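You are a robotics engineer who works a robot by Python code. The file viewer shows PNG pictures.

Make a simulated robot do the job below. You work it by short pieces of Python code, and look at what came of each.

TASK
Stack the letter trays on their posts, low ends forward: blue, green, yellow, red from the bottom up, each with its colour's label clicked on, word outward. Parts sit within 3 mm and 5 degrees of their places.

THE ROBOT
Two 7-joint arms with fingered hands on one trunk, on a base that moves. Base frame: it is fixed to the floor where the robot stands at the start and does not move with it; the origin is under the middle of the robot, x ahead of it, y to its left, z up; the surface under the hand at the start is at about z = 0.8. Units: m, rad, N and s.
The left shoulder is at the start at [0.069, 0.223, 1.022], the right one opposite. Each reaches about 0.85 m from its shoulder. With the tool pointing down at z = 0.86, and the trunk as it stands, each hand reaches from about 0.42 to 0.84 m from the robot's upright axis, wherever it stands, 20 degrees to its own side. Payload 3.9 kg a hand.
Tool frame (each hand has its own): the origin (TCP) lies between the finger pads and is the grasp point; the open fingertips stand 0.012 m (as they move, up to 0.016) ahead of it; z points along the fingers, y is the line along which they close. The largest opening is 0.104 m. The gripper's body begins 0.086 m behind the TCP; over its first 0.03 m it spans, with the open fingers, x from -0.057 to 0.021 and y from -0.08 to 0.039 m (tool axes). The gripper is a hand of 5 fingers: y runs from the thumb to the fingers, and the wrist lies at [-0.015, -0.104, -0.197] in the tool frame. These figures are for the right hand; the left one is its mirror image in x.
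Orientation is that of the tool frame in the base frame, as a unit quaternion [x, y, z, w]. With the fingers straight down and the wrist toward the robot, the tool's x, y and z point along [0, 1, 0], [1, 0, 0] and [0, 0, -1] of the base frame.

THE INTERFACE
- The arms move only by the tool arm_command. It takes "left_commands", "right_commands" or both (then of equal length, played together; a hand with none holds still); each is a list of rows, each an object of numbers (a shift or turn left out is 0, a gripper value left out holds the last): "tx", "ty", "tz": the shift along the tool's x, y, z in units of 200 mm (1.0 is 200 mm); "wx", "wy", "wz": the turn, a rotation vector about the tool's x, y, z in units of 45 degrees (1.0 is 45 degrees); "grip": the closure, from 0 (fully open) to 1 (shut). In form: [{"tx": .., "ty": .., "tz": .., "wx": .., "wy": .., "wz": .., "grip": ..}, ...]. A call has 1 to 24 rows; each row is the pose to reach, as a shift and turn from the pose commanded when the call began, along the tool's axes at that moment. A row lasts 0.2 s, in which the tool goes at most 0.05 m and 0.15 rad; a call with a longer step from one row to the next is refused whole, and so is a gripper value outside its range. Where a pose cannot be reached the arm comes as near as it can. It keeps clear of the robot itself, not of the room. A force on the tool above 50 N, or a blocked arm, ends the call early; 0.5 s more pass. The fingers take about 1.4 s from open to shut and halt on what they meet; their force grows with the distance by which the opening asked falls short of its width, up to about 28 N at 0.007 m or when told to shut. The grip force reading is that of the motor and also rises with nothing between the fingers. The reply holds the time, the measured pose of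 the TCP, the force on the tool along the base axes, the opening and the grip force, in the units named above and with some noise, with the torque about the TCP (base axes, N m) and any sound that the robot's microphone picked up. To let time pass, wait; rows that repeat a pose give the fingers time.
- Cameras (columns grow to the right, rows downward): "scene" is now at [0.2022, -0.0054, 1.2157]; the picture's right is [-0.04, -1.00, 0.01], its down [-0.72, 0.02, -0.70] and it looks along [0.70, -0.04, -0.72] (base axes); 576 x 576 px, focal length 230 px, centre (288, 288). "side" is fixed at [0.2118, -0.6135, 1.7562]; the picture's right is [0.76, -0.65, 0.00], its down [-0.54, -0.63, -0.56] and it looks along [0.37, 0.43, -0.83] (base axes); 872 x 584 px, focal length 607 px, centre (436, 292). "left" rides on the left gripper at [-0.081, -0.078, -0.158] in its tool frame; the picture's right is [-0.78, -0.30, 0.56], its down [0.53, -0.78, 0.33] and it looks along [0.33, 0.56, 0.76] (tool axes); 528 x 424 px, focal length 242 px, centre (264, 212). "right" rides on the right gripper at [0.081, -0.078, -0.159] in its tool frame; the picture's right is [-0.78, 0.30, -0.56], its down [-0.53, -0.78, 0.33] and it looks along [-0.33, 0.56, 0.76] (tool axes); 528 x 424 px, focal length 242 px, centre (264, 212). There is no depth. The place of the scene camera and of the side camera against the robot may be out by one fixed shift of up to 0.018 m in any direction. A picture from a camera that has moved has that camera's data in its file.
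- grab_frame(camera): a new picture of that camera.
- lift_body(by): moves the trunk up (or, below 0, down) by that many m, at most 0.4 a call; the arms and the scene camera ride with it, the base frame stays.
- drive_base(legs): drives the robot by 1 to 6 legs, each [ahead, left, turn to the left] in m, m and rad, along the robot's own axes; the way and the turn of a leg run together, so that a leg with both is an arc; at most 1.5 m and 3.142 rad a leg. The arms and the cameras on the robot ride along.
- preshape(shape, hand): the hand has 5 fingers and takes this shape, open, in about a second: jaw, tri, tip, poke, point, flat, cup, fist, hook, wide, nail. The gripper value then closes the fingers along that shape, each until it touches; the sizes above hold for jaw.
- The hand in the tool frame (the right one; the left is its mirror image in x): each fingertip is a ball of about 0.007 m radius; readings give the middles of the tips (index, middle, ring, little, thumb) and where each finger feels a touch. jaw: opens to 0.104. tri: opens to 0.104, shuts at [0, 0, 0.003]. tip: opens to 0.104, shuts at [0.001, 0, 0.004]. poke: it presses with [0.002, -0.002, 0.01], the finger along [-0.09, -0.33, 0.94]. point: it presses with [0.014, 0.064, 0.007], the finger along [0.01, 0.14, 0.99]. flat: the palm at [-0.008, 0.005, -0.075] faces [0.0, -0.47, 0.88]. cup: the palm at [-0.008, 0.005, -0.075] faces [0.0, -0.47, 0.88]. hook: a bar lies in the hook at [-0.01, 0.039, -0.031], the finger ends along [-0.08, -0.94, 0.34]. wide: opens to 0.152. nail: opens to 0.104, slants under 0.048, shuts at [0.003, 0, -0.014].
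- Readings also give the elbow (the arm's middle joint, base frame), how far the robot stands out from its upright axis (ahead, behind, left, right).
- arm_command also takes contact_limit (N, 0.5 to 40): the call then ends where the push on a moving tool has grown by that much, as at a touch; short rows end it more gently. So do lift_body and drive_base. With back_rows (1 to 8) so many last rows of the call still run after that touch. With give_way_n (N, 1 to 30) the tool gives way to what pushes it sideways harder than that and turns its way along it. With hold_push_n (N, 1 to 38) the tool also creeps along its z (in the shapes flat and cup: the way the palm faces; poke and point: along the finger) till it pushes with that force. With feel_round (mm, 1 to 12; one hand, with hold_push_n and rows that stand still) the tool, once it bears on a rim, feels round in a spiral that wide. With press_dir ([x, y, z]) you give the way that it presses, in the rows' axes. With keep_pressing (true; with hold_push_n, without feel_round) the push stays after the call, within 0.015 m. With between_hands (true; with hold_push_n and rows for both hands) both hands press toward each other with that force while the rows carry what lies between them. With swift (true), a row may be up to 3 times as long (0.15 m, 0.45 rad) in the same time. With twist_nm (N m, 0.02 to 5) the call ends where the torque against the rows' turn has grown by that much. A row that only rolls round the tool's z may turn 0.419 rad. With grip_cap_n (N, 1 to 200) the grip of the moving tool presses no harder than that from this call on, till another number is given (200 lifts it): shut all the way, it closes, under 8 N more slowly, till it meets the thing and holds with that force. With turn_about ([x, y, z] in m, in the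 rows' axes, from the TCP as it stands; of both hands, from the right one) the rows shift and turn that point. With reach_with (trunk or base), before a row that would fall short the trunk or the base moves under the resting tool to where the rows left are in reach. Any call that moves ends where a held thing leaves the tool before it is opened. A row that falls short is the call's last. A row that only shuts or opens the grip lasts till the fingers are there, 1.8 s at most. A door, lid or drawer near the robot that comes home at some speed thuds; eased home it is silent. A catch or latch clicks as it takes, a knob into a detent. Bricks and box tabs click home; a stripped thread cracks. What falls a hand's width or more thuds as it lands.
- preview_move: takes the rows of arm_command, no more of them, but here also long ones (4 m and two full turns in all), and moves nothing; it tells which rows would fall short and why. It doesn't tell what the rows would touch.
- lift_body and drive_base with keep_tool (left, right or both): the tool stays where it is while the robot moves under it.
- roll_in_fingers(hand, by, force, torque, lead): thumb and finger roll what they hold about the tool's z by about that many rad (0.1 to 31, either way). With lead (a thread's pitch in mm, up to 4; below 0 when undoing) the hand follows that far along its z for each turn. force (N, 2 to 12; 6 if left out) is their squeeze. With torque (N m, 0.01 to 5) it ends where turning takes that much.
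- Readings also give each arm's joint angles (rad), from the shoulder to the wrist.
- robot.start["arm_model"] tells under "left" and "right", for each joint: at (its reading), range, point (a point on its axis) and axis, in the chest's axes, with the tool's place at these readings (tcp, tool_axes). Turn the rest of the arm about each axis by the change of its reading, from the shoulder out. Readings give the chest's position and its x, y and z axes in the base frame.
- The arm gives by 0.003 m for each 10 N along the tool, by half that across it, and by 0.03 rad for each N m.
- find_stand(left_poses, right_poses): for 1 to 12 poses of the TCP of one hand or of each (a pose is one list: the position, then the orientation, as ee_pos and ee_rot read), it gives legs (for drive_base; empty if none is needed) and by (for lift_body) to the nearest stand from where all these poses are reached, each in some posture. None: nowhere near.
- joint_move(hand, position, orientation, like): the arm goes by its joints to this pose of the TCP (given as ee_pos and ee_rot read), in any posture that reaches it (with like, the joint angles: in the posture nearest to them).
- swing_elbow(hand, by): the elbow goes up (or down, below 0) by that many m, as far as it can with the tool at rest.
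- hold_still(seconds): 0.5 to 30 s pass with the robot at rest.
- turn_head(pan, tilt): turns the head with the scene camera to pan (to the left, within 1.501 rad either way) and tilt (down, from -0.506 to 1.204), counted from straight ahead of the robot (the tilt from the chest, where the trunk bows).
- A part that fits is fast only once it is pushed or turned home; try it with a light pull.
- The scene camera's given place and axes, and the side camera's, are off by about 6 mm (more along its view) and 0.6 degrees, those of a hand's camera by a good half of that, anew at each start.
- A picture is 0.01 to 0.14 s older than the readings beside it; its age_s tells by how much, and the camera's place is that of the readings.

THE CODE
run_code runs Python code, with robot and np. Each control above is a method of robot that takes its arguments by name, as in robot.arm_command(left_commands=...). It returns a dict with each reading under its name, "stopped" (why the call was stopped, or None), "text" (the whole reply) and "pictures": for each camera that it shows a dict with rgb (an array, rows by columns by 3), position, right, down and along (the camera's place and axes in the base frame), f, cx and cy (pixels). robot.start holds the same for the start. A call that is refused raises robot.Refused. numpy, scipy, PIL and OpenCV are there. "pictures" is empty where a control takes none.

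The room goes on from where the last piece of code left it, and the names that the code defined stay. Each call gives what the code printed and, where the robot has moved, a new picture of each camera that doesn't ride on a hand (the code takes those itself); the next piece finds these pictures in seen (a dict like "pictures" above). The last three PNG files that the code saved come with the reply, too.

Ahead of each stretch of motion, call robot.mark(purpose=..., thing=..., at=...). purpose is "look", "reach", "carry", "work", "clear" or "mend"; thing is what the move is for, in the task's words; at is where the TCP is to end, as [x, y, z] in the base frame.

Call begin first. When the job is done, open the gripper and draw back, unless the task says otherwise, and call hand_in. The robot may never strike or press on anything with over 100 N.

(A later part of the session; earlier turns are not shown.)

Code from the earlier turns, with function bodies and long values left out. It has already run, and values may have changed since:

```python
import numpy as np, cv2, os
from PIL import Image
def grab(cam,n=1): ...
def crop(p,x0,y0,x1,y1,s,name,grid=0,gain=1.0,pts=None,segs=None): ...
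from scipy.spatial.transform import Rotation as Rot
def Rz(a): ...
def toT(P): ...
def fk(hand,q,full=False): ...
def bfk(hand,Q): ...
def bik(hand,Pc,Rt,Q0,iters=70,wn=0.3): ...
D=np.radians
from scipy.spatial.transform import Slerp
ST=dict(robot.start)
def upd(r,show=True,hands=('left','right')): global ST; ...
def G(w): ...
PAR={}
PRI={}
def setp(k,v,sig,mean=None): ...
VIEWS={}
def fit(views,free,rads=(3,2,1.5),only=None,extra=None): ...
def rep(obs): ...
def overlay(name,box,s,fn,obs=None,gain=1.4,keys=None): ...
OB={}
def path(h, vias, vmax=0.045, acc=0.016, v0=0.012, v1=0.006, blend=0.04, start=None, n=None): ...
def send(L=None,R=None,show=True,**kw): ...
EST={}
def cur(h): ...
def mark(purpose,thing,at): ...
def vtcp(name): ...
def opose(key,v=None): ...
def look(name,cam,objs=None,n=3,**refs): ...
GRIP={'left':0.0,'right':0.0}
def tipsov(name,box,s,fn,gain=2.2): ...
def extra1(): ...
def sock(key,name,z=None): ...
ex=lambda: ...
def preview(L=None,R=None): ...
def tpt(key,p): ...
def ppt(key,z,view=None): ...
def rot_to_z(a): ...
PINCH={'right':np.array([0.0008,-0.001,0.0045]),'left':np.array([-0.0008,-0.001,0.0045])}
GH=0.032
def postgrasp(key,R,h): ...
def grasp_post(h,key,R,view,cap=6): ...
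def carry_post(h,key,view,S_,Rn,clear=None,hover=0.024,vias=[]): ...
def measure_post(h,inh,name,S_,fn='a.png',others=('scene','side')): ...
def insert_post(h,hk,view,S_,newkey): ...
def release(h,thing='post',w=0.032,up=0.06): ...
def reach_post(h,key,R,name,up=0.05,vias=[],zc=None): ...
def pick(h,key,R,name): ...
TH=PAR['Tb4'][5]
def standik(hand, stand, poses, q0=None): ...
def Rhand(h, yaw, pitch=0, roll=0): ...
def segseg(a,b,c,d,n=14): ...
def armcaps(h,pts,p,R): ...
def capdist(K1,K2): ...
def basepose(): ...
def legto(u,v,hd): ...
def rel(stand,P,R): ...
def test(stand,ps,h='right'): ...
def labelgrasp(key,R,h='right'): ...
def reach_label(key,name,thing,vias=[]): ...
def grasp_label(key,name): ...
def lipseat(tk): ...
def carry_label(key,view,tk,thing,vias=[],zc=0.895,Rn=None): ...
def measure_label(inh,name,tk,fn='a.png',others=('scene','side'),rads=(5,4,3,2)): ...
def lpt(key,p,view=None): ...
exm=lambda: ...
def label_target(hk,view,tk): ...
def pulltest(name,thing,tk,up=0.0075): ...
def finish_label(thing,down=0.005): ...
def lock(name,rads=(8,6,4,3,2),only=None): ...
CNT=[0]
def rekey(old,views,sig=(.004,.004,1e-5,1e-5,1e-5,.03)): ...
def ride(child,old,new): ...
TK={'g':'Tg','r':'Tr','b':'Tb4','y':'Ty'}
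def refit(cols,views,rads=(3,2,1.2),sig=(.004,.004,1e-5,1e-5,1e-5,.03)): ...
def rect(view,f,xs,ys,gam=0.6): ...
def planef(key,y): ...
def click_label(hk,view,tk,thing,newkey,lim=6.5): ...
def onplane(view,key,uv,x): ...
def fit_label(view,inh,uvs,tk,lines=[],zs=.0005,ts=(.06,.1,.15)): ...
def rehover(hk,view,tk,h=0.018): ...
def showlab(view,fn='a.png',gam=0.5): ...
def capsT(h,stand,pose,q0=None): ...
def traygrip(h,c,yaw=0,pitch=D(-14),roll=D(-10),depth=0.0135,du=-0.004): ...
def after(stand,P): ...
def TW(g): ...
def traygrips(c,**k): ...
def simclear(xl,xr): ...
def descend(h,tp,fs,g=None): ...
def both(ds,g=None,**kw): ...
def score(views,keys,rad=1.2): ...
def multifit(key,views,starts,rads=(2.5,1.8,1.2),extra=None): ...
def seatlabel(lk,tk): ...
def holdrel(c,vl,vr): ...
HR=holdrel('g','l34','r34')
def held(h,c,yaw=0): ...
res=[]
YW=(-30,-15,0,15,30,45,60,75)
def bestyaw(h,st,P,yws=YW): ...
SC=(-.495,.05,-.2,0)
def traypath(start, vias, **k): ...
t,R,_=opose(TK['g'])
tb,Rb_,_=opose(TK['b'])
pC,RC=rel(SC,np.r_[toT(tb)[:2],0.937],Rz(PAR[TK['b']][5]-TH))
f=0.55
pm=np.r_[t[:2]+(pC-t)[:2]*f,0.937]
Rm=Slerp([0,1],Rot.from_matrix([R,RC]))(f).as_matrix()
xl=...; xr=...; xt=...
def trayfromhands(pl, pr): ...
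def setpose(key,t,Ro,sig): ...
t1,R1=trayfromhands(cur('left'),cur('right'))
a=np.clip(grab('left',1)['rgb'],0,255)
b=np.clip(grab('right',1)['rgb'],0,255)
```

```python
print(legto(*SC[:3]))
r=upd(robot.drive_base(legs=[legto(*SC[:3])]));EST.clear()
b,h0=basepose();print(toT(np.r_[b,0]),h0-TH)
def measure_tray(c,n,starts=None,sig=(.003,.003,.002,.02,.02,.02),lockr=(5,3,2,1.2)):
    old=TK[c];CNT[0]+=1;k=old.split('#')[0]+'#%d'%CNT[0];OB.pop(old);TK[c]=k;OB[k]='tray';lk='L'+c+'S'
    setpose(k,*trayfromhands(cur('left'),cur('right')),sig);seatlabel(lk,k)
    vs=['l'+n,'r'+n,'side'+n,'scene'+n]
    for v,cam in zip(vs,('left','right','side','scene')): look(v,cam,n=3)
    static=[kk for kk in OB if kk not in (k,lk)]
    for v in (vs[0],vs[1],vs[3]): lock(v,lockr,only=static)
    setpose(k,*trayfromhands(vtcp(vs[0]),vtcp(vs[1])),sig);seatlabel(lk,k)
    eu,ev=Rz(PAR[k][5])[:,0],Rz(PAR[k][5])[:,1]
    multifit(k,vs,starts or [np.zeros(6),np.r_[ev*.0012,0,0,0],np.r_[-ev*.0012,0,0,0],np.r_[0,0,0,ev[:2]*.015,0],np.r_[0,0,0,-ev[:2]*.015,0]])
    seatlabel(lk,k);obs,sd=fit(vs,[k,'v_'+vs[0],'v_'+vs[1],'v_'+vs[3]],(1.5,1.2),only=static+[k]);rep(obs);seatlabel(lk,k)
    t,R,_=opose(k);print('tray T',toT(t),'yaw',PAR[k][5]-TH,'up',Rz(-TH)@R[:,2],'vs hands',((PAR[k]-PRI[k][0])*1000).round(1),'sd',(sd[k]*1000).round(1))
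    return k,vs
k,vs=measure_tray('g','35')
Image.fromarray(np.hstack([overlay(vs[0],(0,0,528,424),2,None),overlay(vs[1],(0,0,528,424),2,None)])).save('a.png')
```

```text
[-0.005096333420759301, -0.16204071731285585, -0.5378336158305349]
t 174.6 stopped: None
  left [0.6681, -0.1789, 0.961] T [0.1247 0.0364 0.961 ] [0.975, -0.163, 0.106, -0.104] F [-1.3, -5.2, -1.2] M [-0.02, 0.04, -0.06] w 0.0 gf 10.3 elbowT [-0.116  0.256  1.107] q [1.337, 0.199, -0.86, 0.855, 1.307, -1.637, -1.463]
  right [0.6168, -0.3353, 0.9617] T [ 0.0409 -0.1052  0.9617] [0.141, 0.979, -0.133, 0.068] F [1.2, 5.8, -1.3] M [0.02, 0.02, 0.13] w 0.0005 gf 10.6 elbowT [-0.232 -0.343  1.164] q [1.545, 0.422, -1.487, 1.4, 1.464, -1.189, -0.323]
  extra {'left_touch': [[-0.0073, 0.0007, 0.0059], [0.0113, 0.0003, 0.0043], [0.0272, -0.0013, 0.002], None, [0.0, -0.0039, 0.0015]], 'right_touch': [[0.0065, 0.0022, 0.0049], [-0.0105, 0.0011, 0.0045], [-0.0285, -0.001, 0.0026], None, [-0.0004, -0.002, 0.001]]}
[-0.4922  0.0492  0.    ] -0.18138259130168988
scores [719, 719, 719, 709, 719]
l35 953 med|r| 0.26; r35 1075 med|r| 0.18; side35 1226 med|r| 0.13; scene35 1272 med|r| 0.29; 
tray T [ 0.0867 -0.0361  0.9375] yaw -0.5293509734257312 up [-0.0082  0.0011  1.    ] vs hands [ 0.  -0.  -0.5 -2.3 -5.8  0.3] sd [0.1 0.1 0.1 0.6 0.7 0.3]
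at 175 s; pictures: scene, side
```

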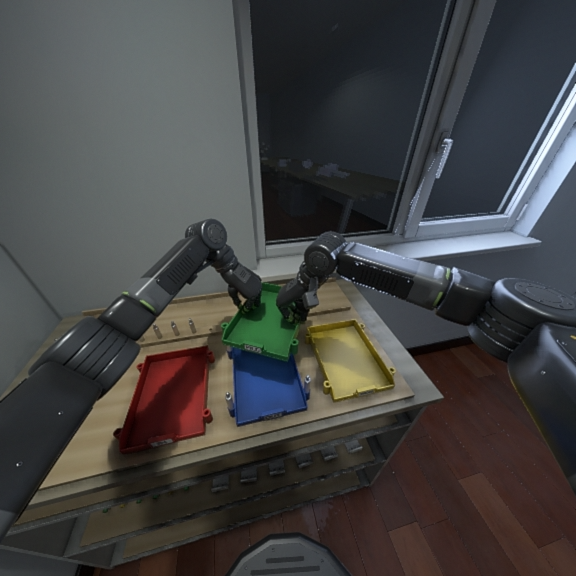

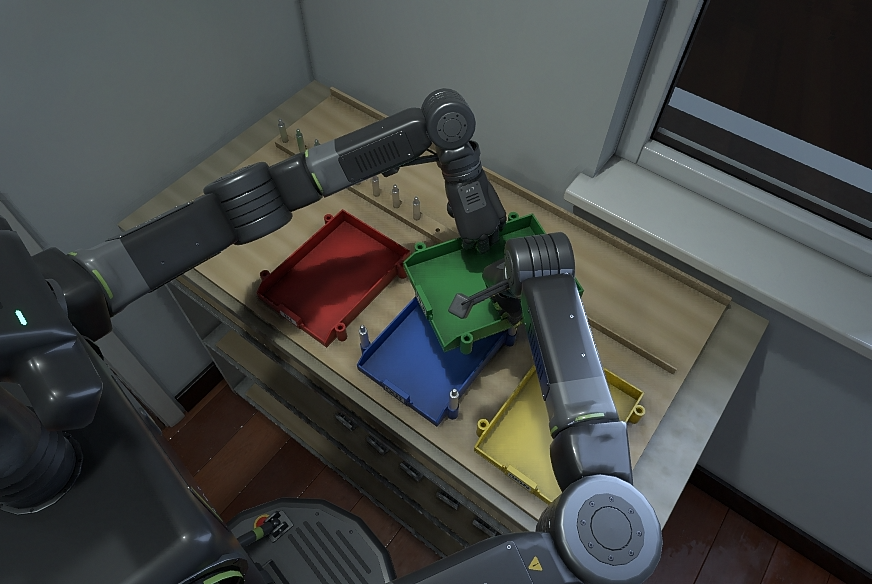

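```python
def hands_from(vs):
    EST['left']=vtcp(vs[0]);EST['right']=vtcp(vs[1])
def relax(xl,xr,F,k=0.00022):
    # ease the pull between the hands: F is the force on the left hand less that on the right, halved
    n=len(xl);d=np.r_[F[:2],0]*k
    return [(p+d*min(1,(i+1)/min(n,4)),R,g) for i,(p,R,g) in enumerate(xl)],[(p-d*min(1,(i+1)/min(n,4)),R,g) for i,(p,R,g) in enumerate(xr)]
def pull(): return (np.array(ST['left_wrist_force'])-ST['right_wrist_force'])/2
hands_from(vs);t,R,_=opose(k);tb,Rb_,_=opose(TK['b'])
xl,xr,xt=traypath((t,R),[(np.r_[tb[:2],0.93],Rb_),(np.r_[tb[:2],0.915],Rb_)],vmax=0.028,v0=0.004,v1=0.003,acc=0.01,blend=0.02)
xl,xr=relax(xl,xr,pull(),0.00016)
print(len(xl),preview(L=[a[:2] for a in xl],R=[a[:2] for a in xr])[:25]);print(np.array([toT(a[0]) for a in xt]).T)
r=send(L=xl,R=xr)
k,vs=measure_tray('g','36',lockr=(4,2,1.2))
Image.fromarray(np.hstack([overlay(vs[0],(220,60,528,320),3,None),overlay(vs[1],(0,60,308,320),3,None)])).save('a.png')
overlay(vs[2],(330,200,560,440),4,'b.png');overlay(vs[3],(200,320,340,440),7,'c.png');
```

```text
9 every row is in reach
lef
[[ 0.0818  0.0729  0.06    0.0432  0.026   0.0122  0.0022 -0.0021 -0.0021]
 [-0.0341 -0.0305 -0.0253 -0.0184 -0.0115 -0.0059 -0.0018 -0.0001 -0.0001]
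 [ 0.9371  0.9364  0.9353  0.9338  0.9324  0.931   0.9275  0.9199  0.915 ]]
t 177.4 stopped: None
  left [0.5317, -0.1649, 0.9381] T [-0.0054  0.0795  0.9381] [0.985, 0.098, 0.069, -0.124] F [-0.1, 1.4, -0.9] M [-0.04, -0.01, 0.06] w 0.0 gf 9.8 elbowT [-0.164  0.37   1.023] q [0.986, 0.524, -0.792, 1.778, 1.148, -1.616, -0.525]
  right [0.5656, -0.3218, 0.9385] T [-0.0062 -0.081   0.9385] [-0.119, 0.982, -0.113, 0.097] F [-0.3, -2.0, -1.1] M [0.01, 0.01, 0.07] w 0.0008 gf 9.5 elbowT [-0.238 -0.349  1.147] q [1.477, 0.45, -1.456, 1.497, 1.616, -1.225, -0.817]
  extra {'left_touch': [[-0.0063, 0.0001, 0.0051], [0.011, -0.0012, 0.0047], None, None, [0.0014, -0.0047, 0.0]], 'right_touch': [[0.0062, -0.0005, 0.0043], [-0.011, 0.0002, 0.0054], [-0.0268, -0.0019, 0.0012], None, [0.0007, -0.0039, 0.0015]], "left joints allow a turn about the tool's z of": [2.269, -1.571], "right joints allow a turn about the tool's z of": [2.967, -2.269]}
scores [687, 686, 687, 686, 687]
l36 871 med|r| 0.22; r36 817 med|r| 0.23; side36 917 med|r| 0.13; scene36 954 med|r| 0.28; 
tray T [-0.0015 -0.      0.9148] yaw 0.005627712558875203 up [0.0117 0.0129 0.9998] vs hands [  0.2  -0.5   0.1 -10.3   2.4   8.2] sd [0.  0.1 0.1 0.6 0.8 0.3]
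at 177 s; pictures: scene, side, a.png, b.png, c.png
```

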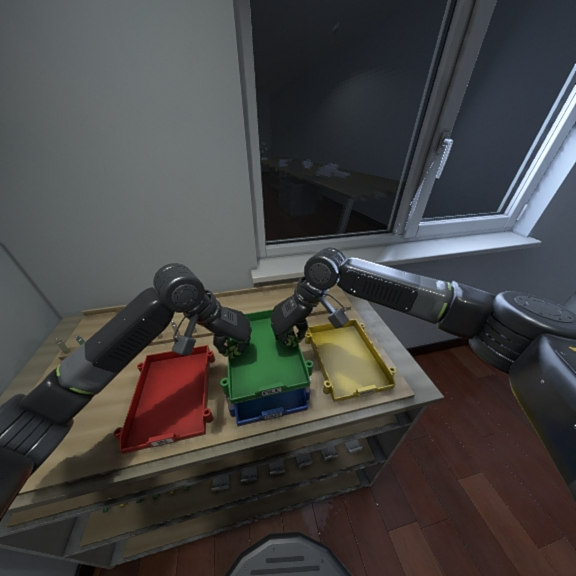

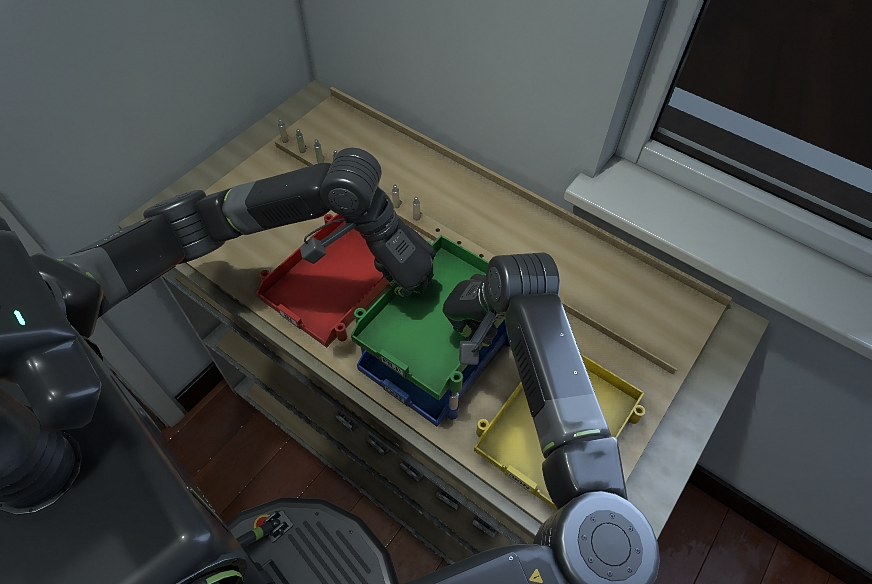

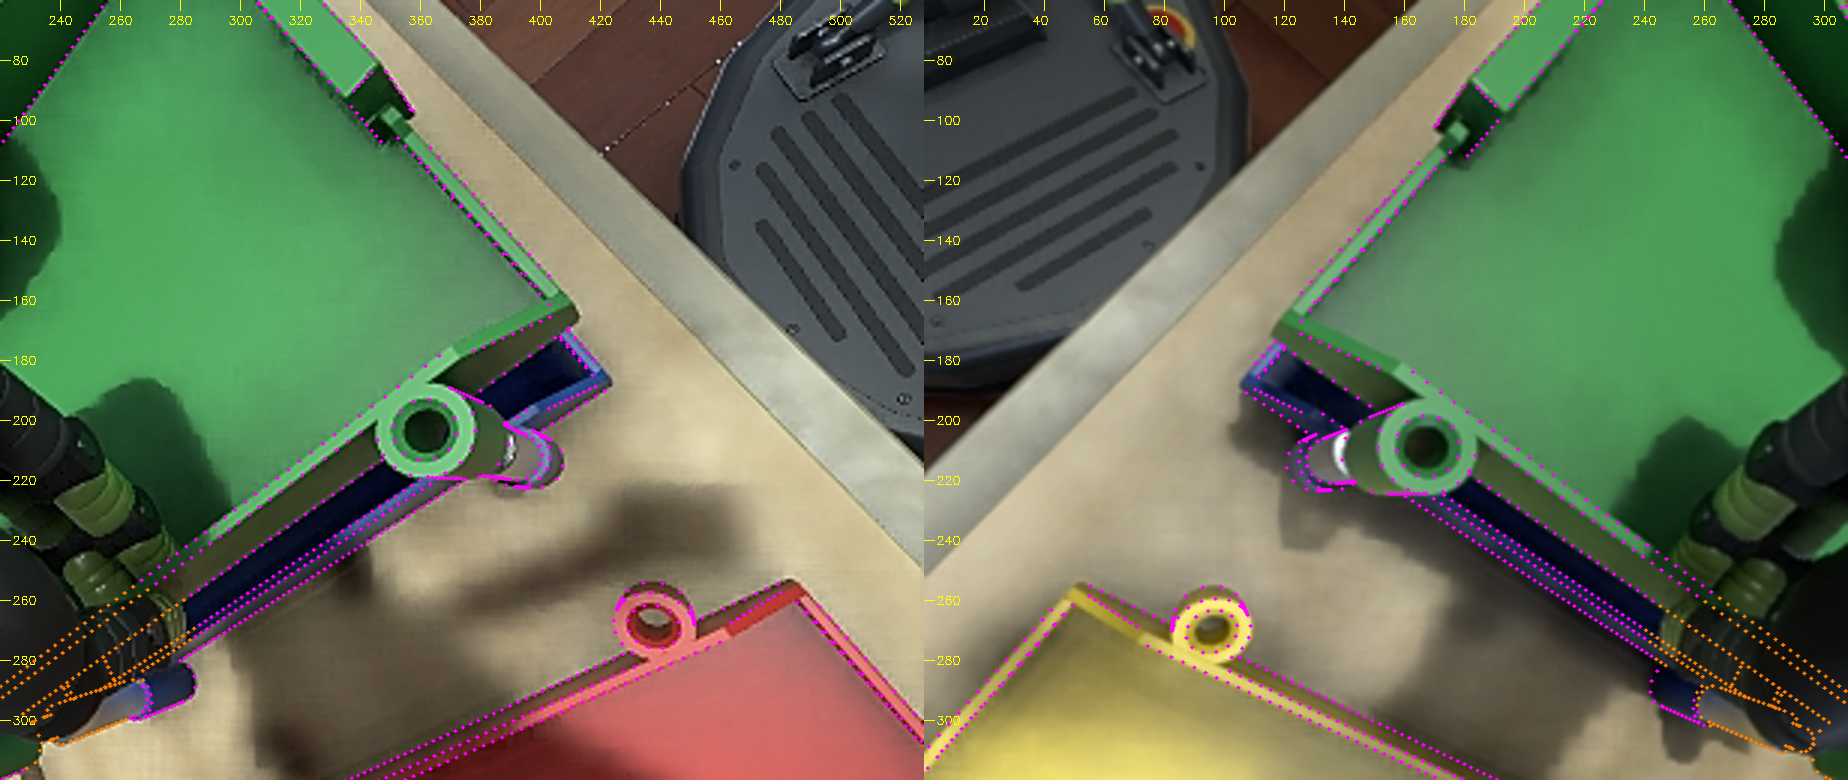

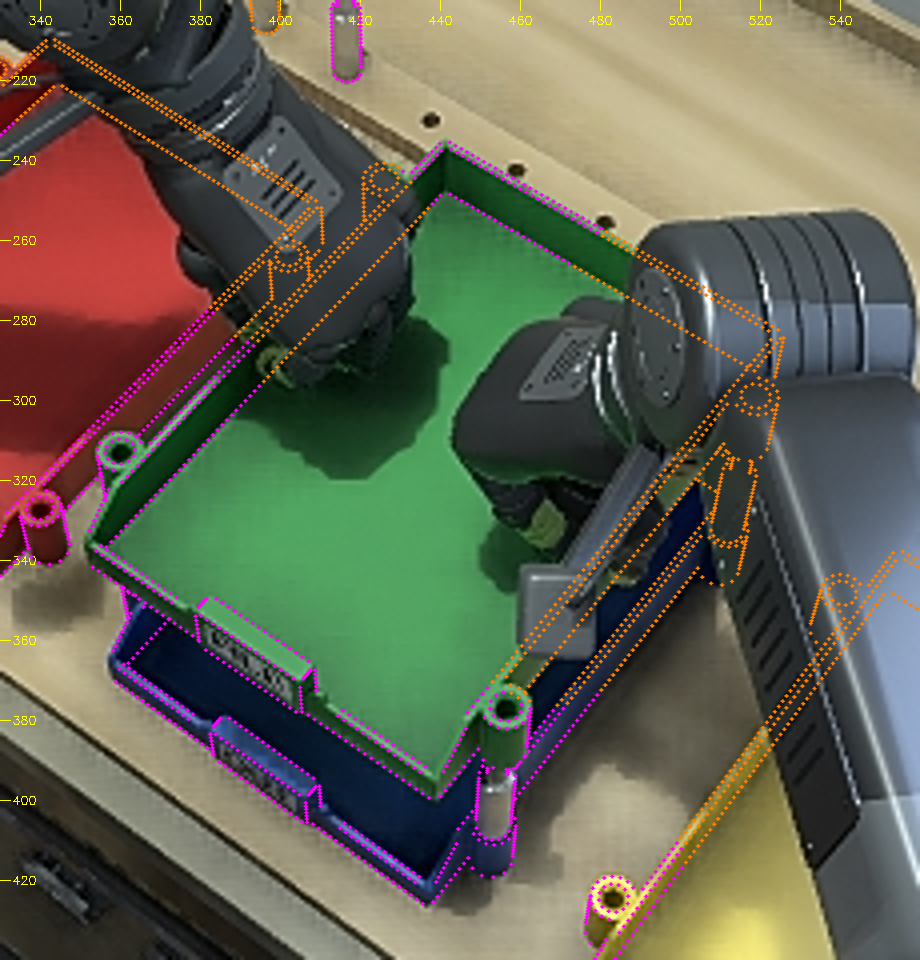

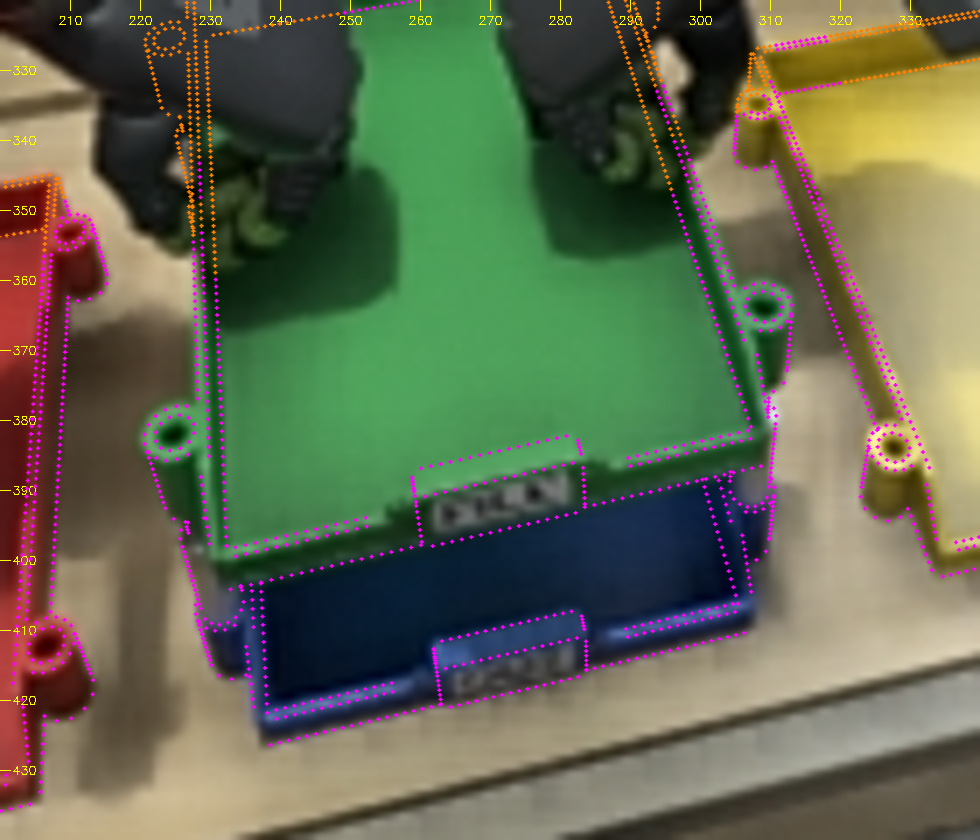

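```python
def lower_tray(c,vs,seat,Rs,lim=4.0,hs=(0.019,0.016,0.013,0.010,0.007,0.004,0.002,0.0,-0.0012)):
    hands_from(vs);t,R,_=opose(TK[c]);sl=Slerp([0,1],Rot.from_matrix([R,Rs]));hs=[a for a in hs if a<t[2]-seat[2]-0.001];out={}
    for h in ('left','right'):
        p,Rh=cur(h);a,B=R.T@(p-t),R.T@Rh;out[h]=[]
        for i,z in enumerate(hs):
            f=min(1,(i+1)/1.5);Rp_=sl(f).as_matrix();tp=np.r_[t[:2]+(seat[:2]-t[:2])*f,seat[2]+z];out[h].append((tp+Rp_@a,Rp_@B,None))
    return send(L=out['left'],R=out['right'],contact_limit=lim)
s=PAR['s_tray'];print(s,PAR['s_post'])
PITCH=s[2]+PAR['s_post'][1] if abs(PAR['s_post'][1]-.045)<.002 else 0.0785;print(PITCH)
seat=tb+[0,0,PITCH]
r=lower_tray('g',vs,seat,Rb_)
k,vs=measure_tray('g','37',lockr=(3,2,1.2));print('seat error',Rz(-TH)@(PAR[k][:3]-seat)*1000)
Image.fromarray(np.hstack([overlay(vs[0],(220,60,528,320),3,None),overlay(vs[1],(0,60,308,320),3,None)])).save('a.png')
crop(VIEWS[vs[2]]['p'],330,220,530,440,4,'b.png',20,1.5);
```

```text
[0.1181 0.0851 0.0336 0.0028 0.0166 0.0033 0.0851 0.092  0.009  0.0058 0.0196] [0.007  0.045  0.004  0.0092 0.0092]
0.07864660978300136
t 179.8 stopped: stopped in row 9 (right hand): the force on the tool changed by as much as was asked; the commanded pose now lies on the row's line, as far along as the tool got
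  left [0.531, -0.1656, 0.9187] T [-0.0063  0.079   0.9187] [0.984, 0.092, 0.074, -0.131] F [-0.9, 2.0, -0.3] M [-0.02, -0.01, 0.01] w 0.0 gf 10.2 elbowT [-0.169  0.373  1.015] q [0.956, 0.525, -0.817, 1.775, 1.112, -1.585, -0.545]
  right [0.5644, -0.3216, 0.9169] T [-0.0073 -0.0805  0.9169] [-0.115, 0.983, -0.105, 0.1] F [0.9, -1.7, -0.2] M [-0.03, 0.03, 0.09] w 0.0 gf 9.4 elbowT [-0.244 -0.352  1.134] q [1.433, 0.463, -1.463, 1.511, 1.583, -1.18, -0.819]
  extra {'left_touch': [[-0.0061, 0.0001, 0.0054], [0.0112, -0.0013, 0.0048], None, None, [-0.0001, -0.0049, 0.0021]], 'right_touch': [[0.0064, -0.0004, 0.0046], [-0.0109, -0.0015, 0.0047], [-0.027, -0.0024, 0.0009], None, [0.0001, -0.005, 0.0019]], "left joints allow a turn about the tool's z of": [2.269, -2.269], "right joints allow a turn about the tool's z of": [2.967, -2.269], 'stopped in row 9 (right hand)': "the force on the tool changed by as much as was asked; the commanded pose now lies on the row's line, as far along as the tool got"}
scores [694, 692, 694, 694, 693]
l37 826 med|r| 0.21; r37 815 med|r| 0.24; side37 932 med|r| 0.13; scene37 886 med|r| 0.26; 
tray T [-0.0023  0.0001  0.8943] yaw -0.0055906349265061606 up [0.0011 0.0003 1.    ] vs hands [  0.2  -0.8   0.1 -12.3   1.    4. ] sd [0.  0.1 0.1 0.6 0.8 0.3]
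seat error [-0.2616  0.2341  1.4362]
at 180 s; pictures: scene, side, a.png, b.png
```

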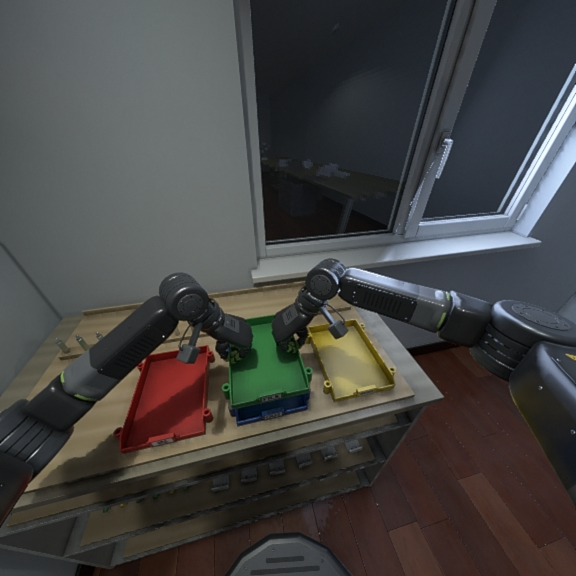

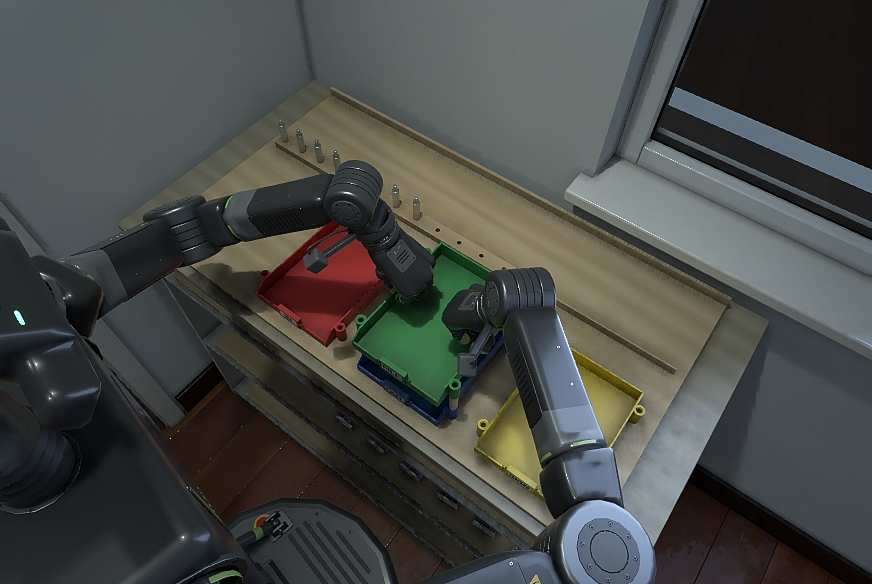

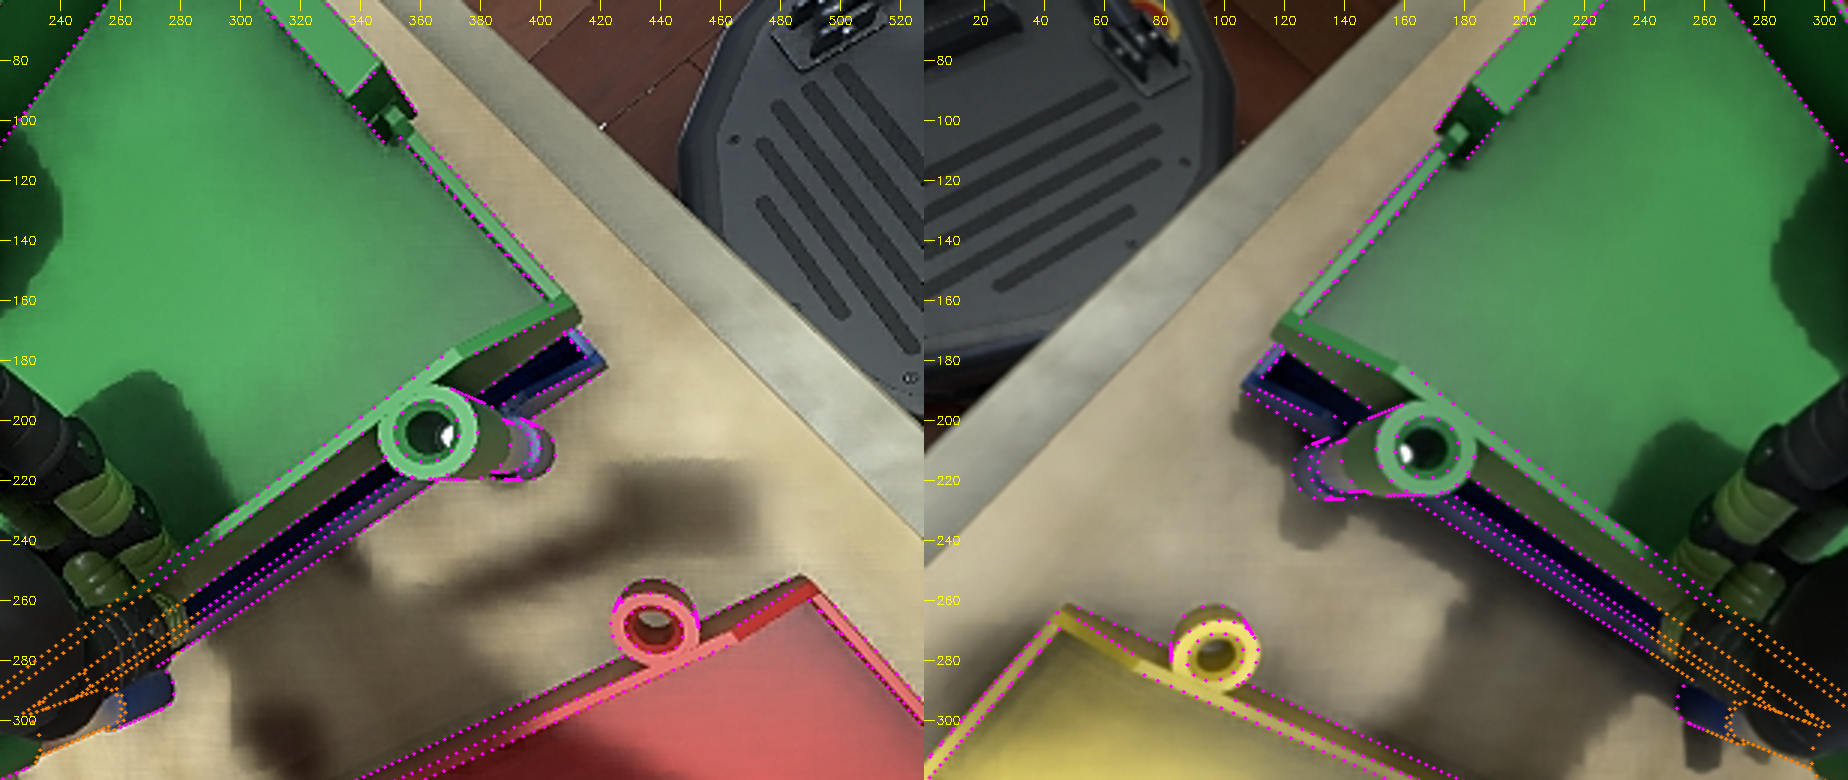

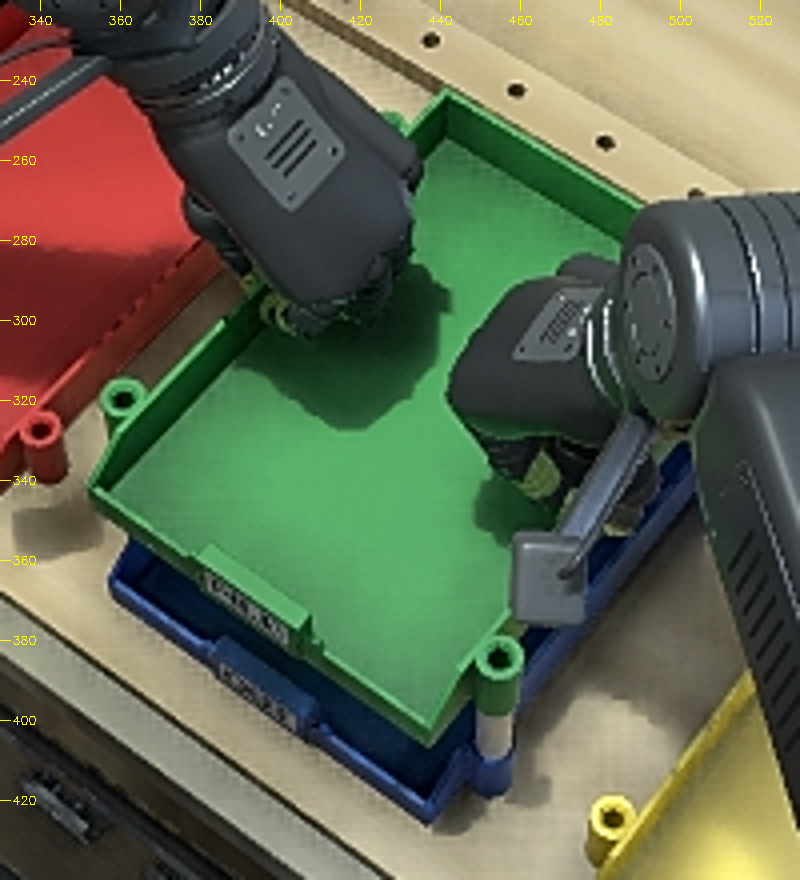

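```python
mark('work','green tray',cur('right')[0]+[0,0,-0.002])
r=both([(0,0,-0.0013),(0,0,-0.0022),(0,0,-0.0022),(0,0,-0.0022)]);
k,vs=measure_tray('g','38',lockr=(3,2,1.2));print('seat error',Rz(-TH)@(PAR[k][:3]-seat)*1000)
```

```text
t 180.6 stopped: None
  left [0.5316, -0.166, 0.9165] T [-0.0058  0.0785  0.9165] [0.984, 0.093, 0.074, -0.131] F [-0.2, 1.2, 0.5] M [-0.02, -0.02, 0.0] w 0.0 gf 10.1 elbowT [-0.172  0.372  1.017] q [0.955, 0.525, -0.817, 1.773, 1.11, -1.581, -0.546]
  right [0.5633, -0.3231, 0.9165] T [-0.0087 -0.0818  0.9165] [-0.115, 0.983, -0.104, 0.101] F [0.2, -1.5, 2.5] M [0.01, 0.04, 0.05] w 0.0 gf 9.6 elbowT [-0.243 -0.354  1.13 ] q [1.429, 0.466, -1.463, 1.513, 1.581, -1.176, -0.82]
  extra {'left_mean force': [0.44, 1.76, 0.77], 'left_touch': [[-0.007, -0.0006, 0.0035], [0.012, -0.0013, 0.0038], None, None, [0.0, -0.0053, 0.0008]], 'right_mean force': [0.98, -0.92, 3.14], 'right_touch': [[0.0062, -0.0003, 0.004], [-0.0109, -0.0008, 0.0047], [-0.0268, -0.0021, 0.0007], None, [0.0006, -0.0041, 0.0011]], "left joints allow a turn about the tool's z of": [2.269, -2.269], "right joints allow a turn about the tool's z of": [2.967, -2.269]}
scores [709, 703, 709, 710, 708]
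l38 838 med|r| 0.21; r38 804 med|r| 0.24; side38 931 med|r| 0.14; scene38 888 med|r| 0.27; 
tray T [-0.0027 -0.0001  0.8943] yaw -0.006971098237259887 up [-0.0001 -0.0001  1.    ] vs hands [  0.2  -0.5   1.  -11.8   1.1   2.5] sd [0.  0.1 0.1 0.6 0.8 0.3]
seat error [-0.5999 -0.0366  1.4333]
at 181 s; pictures: scene, side
```

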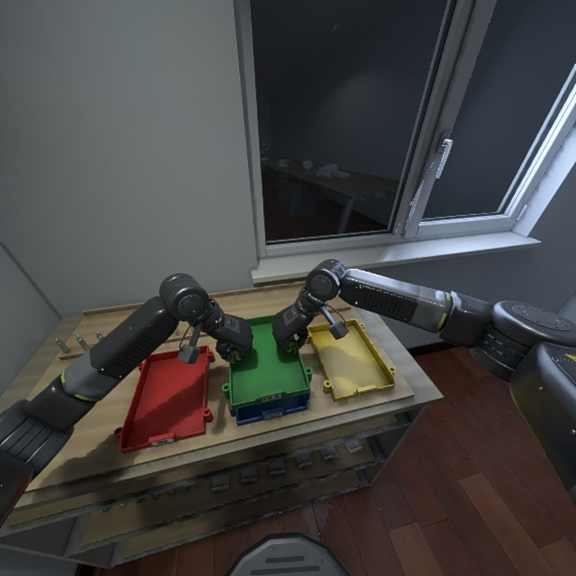

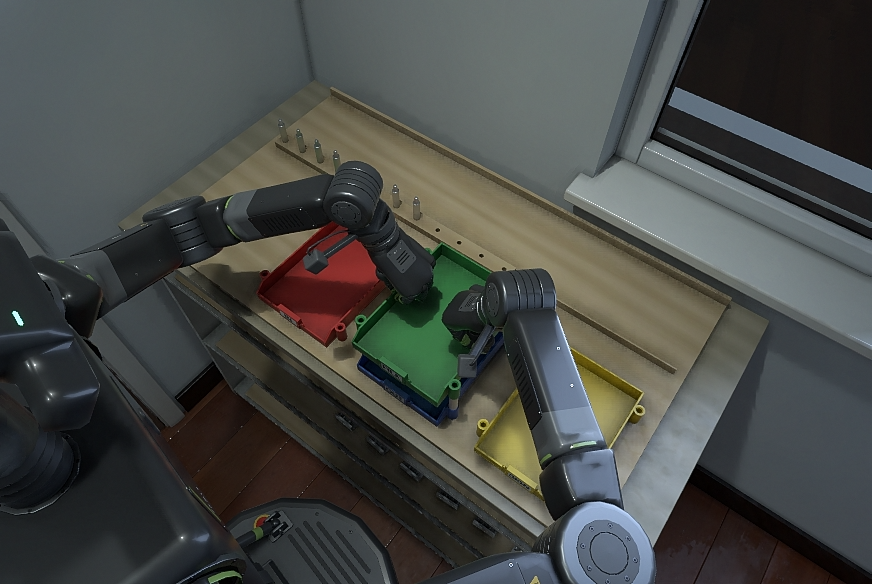

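```python
PITCH=0.0801
def chest():
    return np.array(ST['chest position']),np.array(ST['chest axes']).T
def simq(h,rows,q0=None,wn=0.0,sub=2,start=None):
    q=np.array(ST[h+'_joint angles'] if q0 is None else q0,float);P,C=chest();out=[];p0,R0=start or cur(h)
    for rw in rows:
        p,R=rw[:2];sl=Slerp([0,1],Rot.from_matrix([R0,R]))
        for f in np.arange(1,sub+1)/sub:
            Q,e,m=bik(h,(C.T@(p0+(p-p0)*f-P))[None],(C.T@sl(f).as_matrix())[None],q[None],iters=12 if wn else 5,wn=wn);q=Q[0]
        pts=P+bfk(h,q[None])[2][0]@C.T;out.append((q,m[0] if e[0]<0.002 else -e[0]*10,pts,p,R));p0,R0=p,R
    return out
q0=[1.337,0.199,-0.86,0.855,1.307,-1.637,-1.463]
st0=(np.array(VIEWS['l35']['st']['left_ee_pos']),Rot.from_quat(VIEWS['l35']['st']['left_ee_rot']).as_matrix())
for wn in (0,0.02,0.1): print(wn,simq('left',xl,q0,wn,start=st0)[-1][0])
print('real [0.986, 0.524, -0.792, 1.778, 1.148, -1.616, -0.525]')
st1=(np.array(VIEWS['r35']['st']['right_ee_pos']),Rot.from_quat(VIEWS['r35']['st']['right_ee_rot']).as_matrix())
for wn in (0,0.02,0.1): print(wn,simq('right',xr,[1.545,0.422,-1.487,1.4,1.464,-1.189,-0.323],wn,start=st1)[-1][0])
print('real [1.477, 0.45, -1.456, 1.497, 1.616, -1.225, -0.817]')
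```

```text
0 [ 0.9973  0.5248 -0.8087  1.773   1.1482 -1.6107 -0.5233]
0.02 [ 1.0245  0.5462 -0.851   1.773   1.1739 -1.5793 -0.5097]
0.1 [ 1.1139  0.6037 -0.9843  1.7731  1.2481 -1.484  -0.4738]
real [0.986, 0.524, -0.792, 1.778, 1.148, -1.616, -0.525]
0 [ 1.4737  0.4514 -1.4564  1.4877  1.6204 -1.2242 -0.8293]
0.02 [ 1.4717  0.4512 -1.4533  1.4877  1.6184 -1.2262 -0.8292]
0.1 [ 1.4647  0.4504 -1.4429  1.4877  1.6113 -1.2331 -0.8289]
real [1.477, 0.45, -1.456, 1.497, 1.616, -1.225, -0.817]
at 181 s; pictures: none, as the robot has not moved
```

```python
def envcaps(extra_posts=(),trays=None):
    K=[];s=PAR['s_tray']
    for k,kind in OB.items():
        if kind=='post': K.append((ppt(k,0),ppt(k,0.054),0.006))
        if kind=='tray':
            c=[tpt(k,[a*s[0],b*s[1],s[2]-.004]) for a,b in ((-1,-1),(1,-1),(1,1),(-1,1))];K+=[(c[i],c[(i+1)%4],0.004) for i in range(4)]
    for S in extra_posts: K.append((np.array(S),np.array(S)+[0,0,0.054],0.006))
    return K
def segseg2(a,b,c,d): return min(segseg(a,b,c,d,20),segseg(c,d,a,b,20))
def armclear(h,sim,E):
    out=[]
    for q,m,pts,p,R in sim:
        K=armcaps(h,pts,p,R)[-6:]+[armcaps(h,pts,p,R)[0]]
        out.append([min(segseg(c,d,a,b,8)-r-s for c,d,s in E) for a,b,r in K])
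    return np.array(out)
RL=lambda y:Rz(TH)@Rhand('left',D(y))
def trip(h,pose0,q0,key,S_,y1,y2,zc,E):
    pg=postgrasp(key,RL(y1),h);tg=S_+[0,0,GH]-RL(y2)@PINCH[h]
    x1=path(h,[(pose0[0]+[0,0,0.055],pose0[1],None),(np.r_[pg[:2],0.95],RL(y1),None),(pg,None,None)],start=pose0)
    x2=path(h,[(np.r_[pg[:2],0.95],RL(y1),None),(np.r_[tg[:2],zc],RL(y2),None),(tg,None,None)],start=x1[-1][:2])
    sm=simq(h,x1+x2,q0,start=pose0,sub=1);c=armclear(h,sm,E)
    print(key,y1,y2,'rows',len(x1),len(x2),'margin %.2f'%min(a[1] for a in sm),'clear',c.min(0).round(3),'q rack',sm[len(x1)-1][0].round(2),'q sock',sm[-1][0].round(2),'elb',toT(sm[-1][2][3]).round(2))
    return x2[-1][:2],sm[-1][0]
def swung(h,q,dz):
    P,C=chest();p,R=fk(h,q);q=np.array(q,float);z0=(C@fk(h,q,True)[2][3])[2]
    for it in range(200):
        pp,RR,pts,ax=fk(h,q,True);J=np.r_[np.cross(ax,pp-pts).T,ax.T];n=np.linalg.svd(J)[2][-1]
        dzq=(C@(fk(h,q+1e-4*n,True)[2][3]-pts[3]))[2]/1e-4;e=z0+dz-(C@pts[3])[2]
        if abs(e)<0.001: break
        q=bik(h,p[None],R[None],(q+n*np.clip(e/dzq,-.03,.03))[None],iters=3,wn=0)[0][0]
    return q
g=TK['g'];SK={n:sock(g,n) for n in ('FR','FL','BR','BL')}
for dz in (0,0.08,0.13):
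    print('--- elbow +',dz);q=swung('left',ST['left_joint angles'],dz);pose=cur('left');done=[]
    for key,n,y1,y2 in (('P1','FR',-15,45),('P2','BR',-15,45),('P3','FL',-10,45),('P4','BL',0,45)):
        pose,q=trip('left',pose,q,key,SK[n],y1,y2,1.025,envcaps(done));done.append(SK[n])
    TY=traygrips('y',depth=0.0125)
    x=path('left',[(np.r_[pose[0][:2],1.03],pose[1],None),(np.r_[TY['left'][0][:2],1.03],TY['left'][1],None),(TY['left'][0],None,None)],start=pose)
    sm=simq('left',x,q,start=pose,sub=1);print('yellow margin %.2f'%min(a[1] for a in sm),armclear('left',sm,envcaps(done)).min(0).round(3),sm[-1][0].round(2),toT(sm[-1][2][3]).round(2))
```

```text
--- elbow + 0
P1 -15 45 rows 21 23 margin 0.21 clear [0.109 0.094 0.111 0.1   0.119 0.137 0.075] q rack [ 1.03  0.8  -0.39  0.57  0.77 -0.95 -0.05] q sock [ 0.99  0.15 -0.98  1.92  0.6  -1.67  0.66] elb [-0.16  0.25  1.  ]
P2 -15 45 rows 21 20 margin 0.22 clear [0.116 0.101 0.118 0.1   0.12  0.138 0.075] q rack [ 0.92  0.81 -0.42  0.83  0.71 -1.03  0.18] q sock [ 1.14  0.08 -0.84  1.27  0.71 -1.37  0.23] elb [-0.14  0.22  1.05]
P3 -10 45 rows 19 17 margin 0.23 clear [0.136 0.121 0.134 0.1   0.123 0.14  0.075] q rack [ 0.88  0.79 -0.44  0.97  0.71 -1.07  0.23] q sock [ 0.77  0.67 -0.67  2.29  0.87 -1.62  0.49] elb [-0.21  0.42  1.  ]
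P4 0 45 rows 16 14 margin 0.22 clear [0.133 0.118 0.141 0.1   0.121 0.139 0.075] q rack [ 0.87  0.76 -0.45  1.04  0.77 -1.08  0.12] q sock [ 0.97  0.51 -0.64  1.62  0.92 -1.45  0.07] elb [-0.16  0.37  1.02]
yellow margin 0.28 [0.058 0.043 0.016 0.03  0.004 0.017 0.031] [ 1.09 -0.1  -1.1   1.04  0.9  -1.27 -0.51] [-0.16  0.17  1.03]
--- elbow + 0.08
P1 -15 45 rows 21 23 margin 0.46 clear [0.195 0.18  0.16  0.1   0.119 0.137 0.075] q rack [ 1.18  0.91 -1.03  0.57  1.23 -0.82  0.06] q sock [ 1.31  0.29 -1.32  1.92  0.83 -1.43  0.94] elb [-0.12  0.29  1.09]
P2 -15 45 rows 21 20 margin 0.47 clear [0.201 0.186 0.16  0.1   0.12  0.138 0.075] q rack [ 1.14  0.96 -1.08  0.83  1.1  -0.85  0.35] q sock [ 1.37  0.21 -1.24  1.27  1.01 -1.16  0.42] elb [-0.11  0.26  1.11]
P3 -10 45 rows 19 17 margin 0.23 clear [0.207 0.192 0.16  0.1   0.123 0.14  0.075] q rack [ 1.13  0.96 -1.1   0.97  1.06 -0.87  0.42] q sock [ 1.19  0.9  -1.17  2.29  0.99 -1.3   0.73] elb [-0.19  0.47  1.1 ]
P4 0 45 rows 16 14 margin 0.22 clear [0.222 0.207 0.16  0.1   0.121 0.139 0.075] q rack [ 1.12  0.93 -1.1   1.04  1.11 -0.87  0.3 ] q sock [ 1.27  0.71 -1.14  1.62  1.17 -1.15  0.25] elb [-0.15  0.42  1.1 ]
yellow margin 0.35 [0.079 0.064 0.039 0.03  0.004 0.017 0.031] [ 1.26 -0.05 -1.43  1.04  1.19 -1.1  -0.4 ] [-0.14  0.18  1.07]
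--- elbow + 0.13
P1 -15 45 rows 21 23 margin 0.46 clear [0.257 0.243 0.16  0.1   0.119 0.137 0.075] q rack [ 1.3   0.94 -1.4   0.57  1.48 -0.73  0.09] q sock [ 1.53  0.32 -1.55  1.92  0.94 -1.26  1.08] elb [-0.11  0.29  1.16]
P2 -15 45 rows 21 20 margin 0.47 clear [0.243 0.228 0.16  0.1   0.12  0.138 0.075] q rack [ 1.32  0.99 -1.48  0.83  1.31 -0.74  0.41] q sock [ 1.53  0.24 -1.52  1.27  1.19 -1.01  0.51] elb [-0.11  0.27  1.16]
P3 -10 45 rows 19 17 margin 0.23 clear [0.25  0.235 0.16  0.1   0.123 0.14  0.075] q rack [ 1.33  0.99 -1.51  0.97  1.25 -0.75  0.49] q sock [ 1.5   0.94 -1.52  2.29  1.03 -1.12  0.85] elb [-0.18  0.48  1.16]
P4 0 45 rows 16 14 margin 0.22 clear [0.278 0.263 0.16  0.1   0.121 0.139 0.075] q rack [ 1.34  0.96 -1.52  1.04  1.3  -0.74  0.38] q sock [ 1.51  0.75 -1.5   1.62  1.31 -0.96  0.32] elb [-0.15  0.43  1.16]
yellow margin 0.36 [0.101 0.086 0.049 0.03  0.004 0.017 0.031] [ 1.39 -0.04 -1.66  1.04  1.4  -0.97 -0.36] [-0.13  0.18  1.11]
at 181 s; pictures: none, as the robot has not moved
```

```python
(pl,Rl),(pr,Rr)=cur('left'),cur('right');mark('clear','green tray',pr+[0,0,0.06])
r=both([(0,0,0)],G(0.026),show=False)
(pl,Rl),(pr,Rr)=cur('left'),cur('right')
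y1=-15;pg=postgrasp('P1',RL(y1),'left');TY=traygrips('y',depth=0.0125)
mark('reach','post',pg)
xl=path('left',[(pl+[0,0,0.058],Rl,None),(np.r_[pg[:2]+(pl-pg)[:2]*0.12,0.955],RL(y1),None),(pg+[0,0,0.068],None,None)],v0=0.008,blend=0.03)
xr=path('right',[(pr+[0,0,0.058],Rr,None),(np.r_[TY['right'][0][:2],0.95],TY['right'][1],None)],v0=0.008,blend=0.03,n=14)
print(len(xl),len(xr),preview(L=[a[:2] for a in xl],R=[a[:2] for a in xr+[xr[-1]]*(len(xl)-len(xr))])[:25]);print(np.array([toT(a[0]) for a in xl]).T.round(3));print(np.array([toT(a[0]) for a in xr]).T.round(3))
print(armclear('left',simq('left',xl),envcaps()).min(0))
```

```text
21 14 every row is in reach
lef
[[-0.007 -0.007 -0.001  0.01   0.022  0.035  0.047  0.06   0.072  0.085  0.098  0.11   0.123  0.135  0.148  0.16   0.171  0.182  0.191  0.197  0.201]
 [ 0.079  0.08   0.093  0.119  0.149  0.179  0.208  0.238  0.268  0.297  0.327  0.357  0.386  0.416  0.445  0.475  0.502  0.527  0.549  0.563  0.572]
 [ 0.928  0.949  0.971  0.972  0.971  0.97   0.968  0.967  0.966  0.964  0.963  0.962  0.961  0.959  0.958  0.957  0.955  0.949  0.942  0.936  0.933]]
[[-0.009 -0.009 -0.009 -0.008 -0.008 -0.007 -0.007 -0.006 -0.006 -0.005 -0.005 -0.005 -0.004 -0.004]
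 [-0.081 -0.081 -0.083 -0.099 -0.127 -0.159 -0.191 -0.222 -0.25  -0.272 -0.291 -0.306 -0.316 -0.323]
 [ 0.925  0.938  0.956  0.971  0.97   0.967  0.963  0.96   0.957  0.955  0.953  0.952  0.951  0.95 ]]
[0.1336 0.1186 0.1416 0.1208 0.1355 0.1535 0.0972]
at 183 s; pictures: scene, side
```

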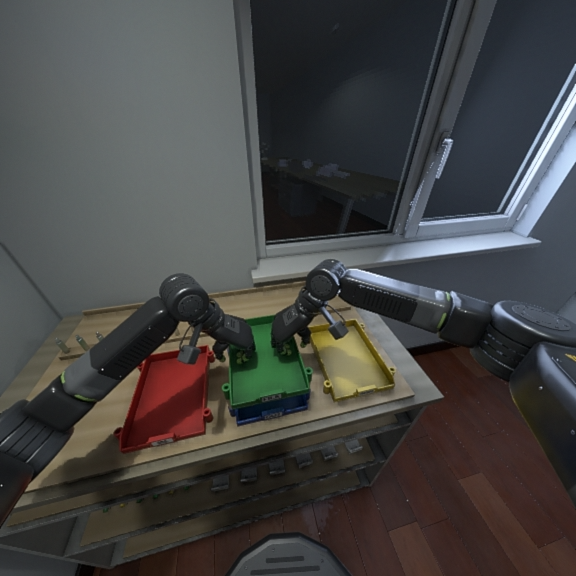

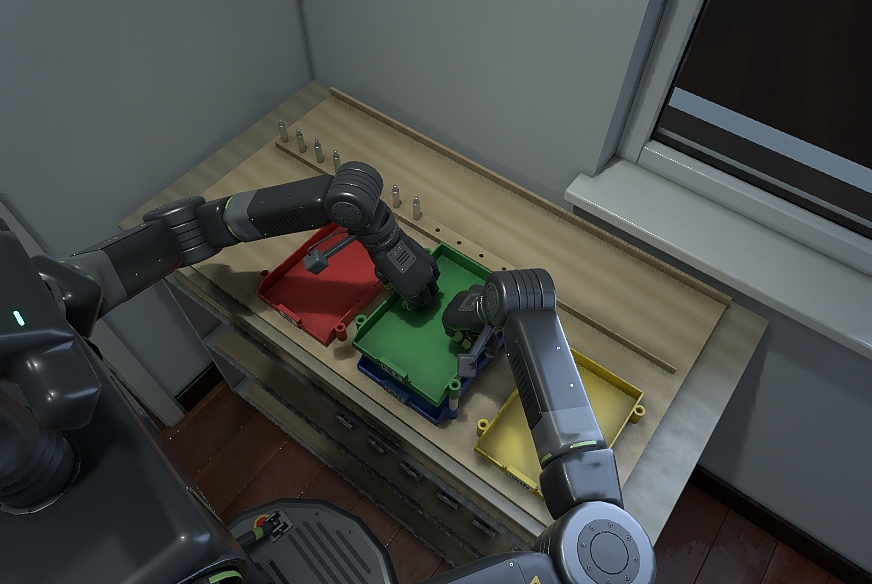

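```python
r=send(L=xl,R=xr)
r=upd(robot.preshape(shape='tip',hand='left'),False);EST.clear();GRIP['left']=0.0
look('l39','left',n=3);look('r39','right',n=3);look('side39','side',n=4);look('scene39','scene',n=4)
static=[k for k in OB if k not in (TK['g'],'LgS')]
for v in ('l39','r39','scene39'): obs=lock(v,(4,2,1.2),only=static);rep(obs)
refit('g',['r39','side39','scene39'],rads=(1.5,1.2),sig=(.002,.002,.001,.005,.005,.02));seatlabel('LgS',TK['g'])
print(toT(PAR[TK['g']][:3]),PAR[TK['g']][3:]-[0,0,TH]);print((vtcp('l39')[0]-cur('left')[0])*1000)
tipsov('l39',(100,100,528,424),3,'a.png',gain=1.3);
```

```text
t 188.2 stopped: None
  left [0.6263, 0.3604, 0.9353] T [0.2002 0.5721 0.9353] [0.52, 0.854, 0.003, 0.002] F [0.4, 0.7, -0.5] M [0.0, -0.02, 0.0] w 0.0254 gf 0.0 elbowT [-0.196  0.47   1.089] q [1.079, 0.859, -0.361, 0.723, 0.742, -1.119, 0.003]
  right [0.6199, -0.5572, 0.9484] T [-0.0039 -0.3226  0.9484] [-0.116, 0.982, -0.113, 0.1] F [-0.2, 0.2, -0.7] M [0.0, 0.02, -0.03] w 0.0263 gf 0.0 elbowT [-0.322 -0.435  1.152] q [1.436, 0.819, -1.337, 1.288, 1.78, -1.393, -1.391]
  extra {"left joints allow a turn about the tool's z of": [0.349, -1.047], "right joints allow a turn about the tool's z of": [3.84, -1.92]}
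l39 150 med|r| 0.17; 
r39 821 med|r| 0.23; 
scene39 1134 med|r| 0.23; 
r39 1132 med|r| 0.25; side39 1761 med|r| 0.12; scene39 1489 med|r| 0.24; 
g moved [ 0.1  0.  -0.1 -0.6 -0.8  1.1] sd [0.1 0.1 0.1 0.6 0.9 0.6]
[-0.0026 -0.0001  0.8941] [-0.0005 -0.0009 -0.0059]
[ 1.7446  0.5914 -0.1799]
at 192 s; pictures: scene, side, a.png
```

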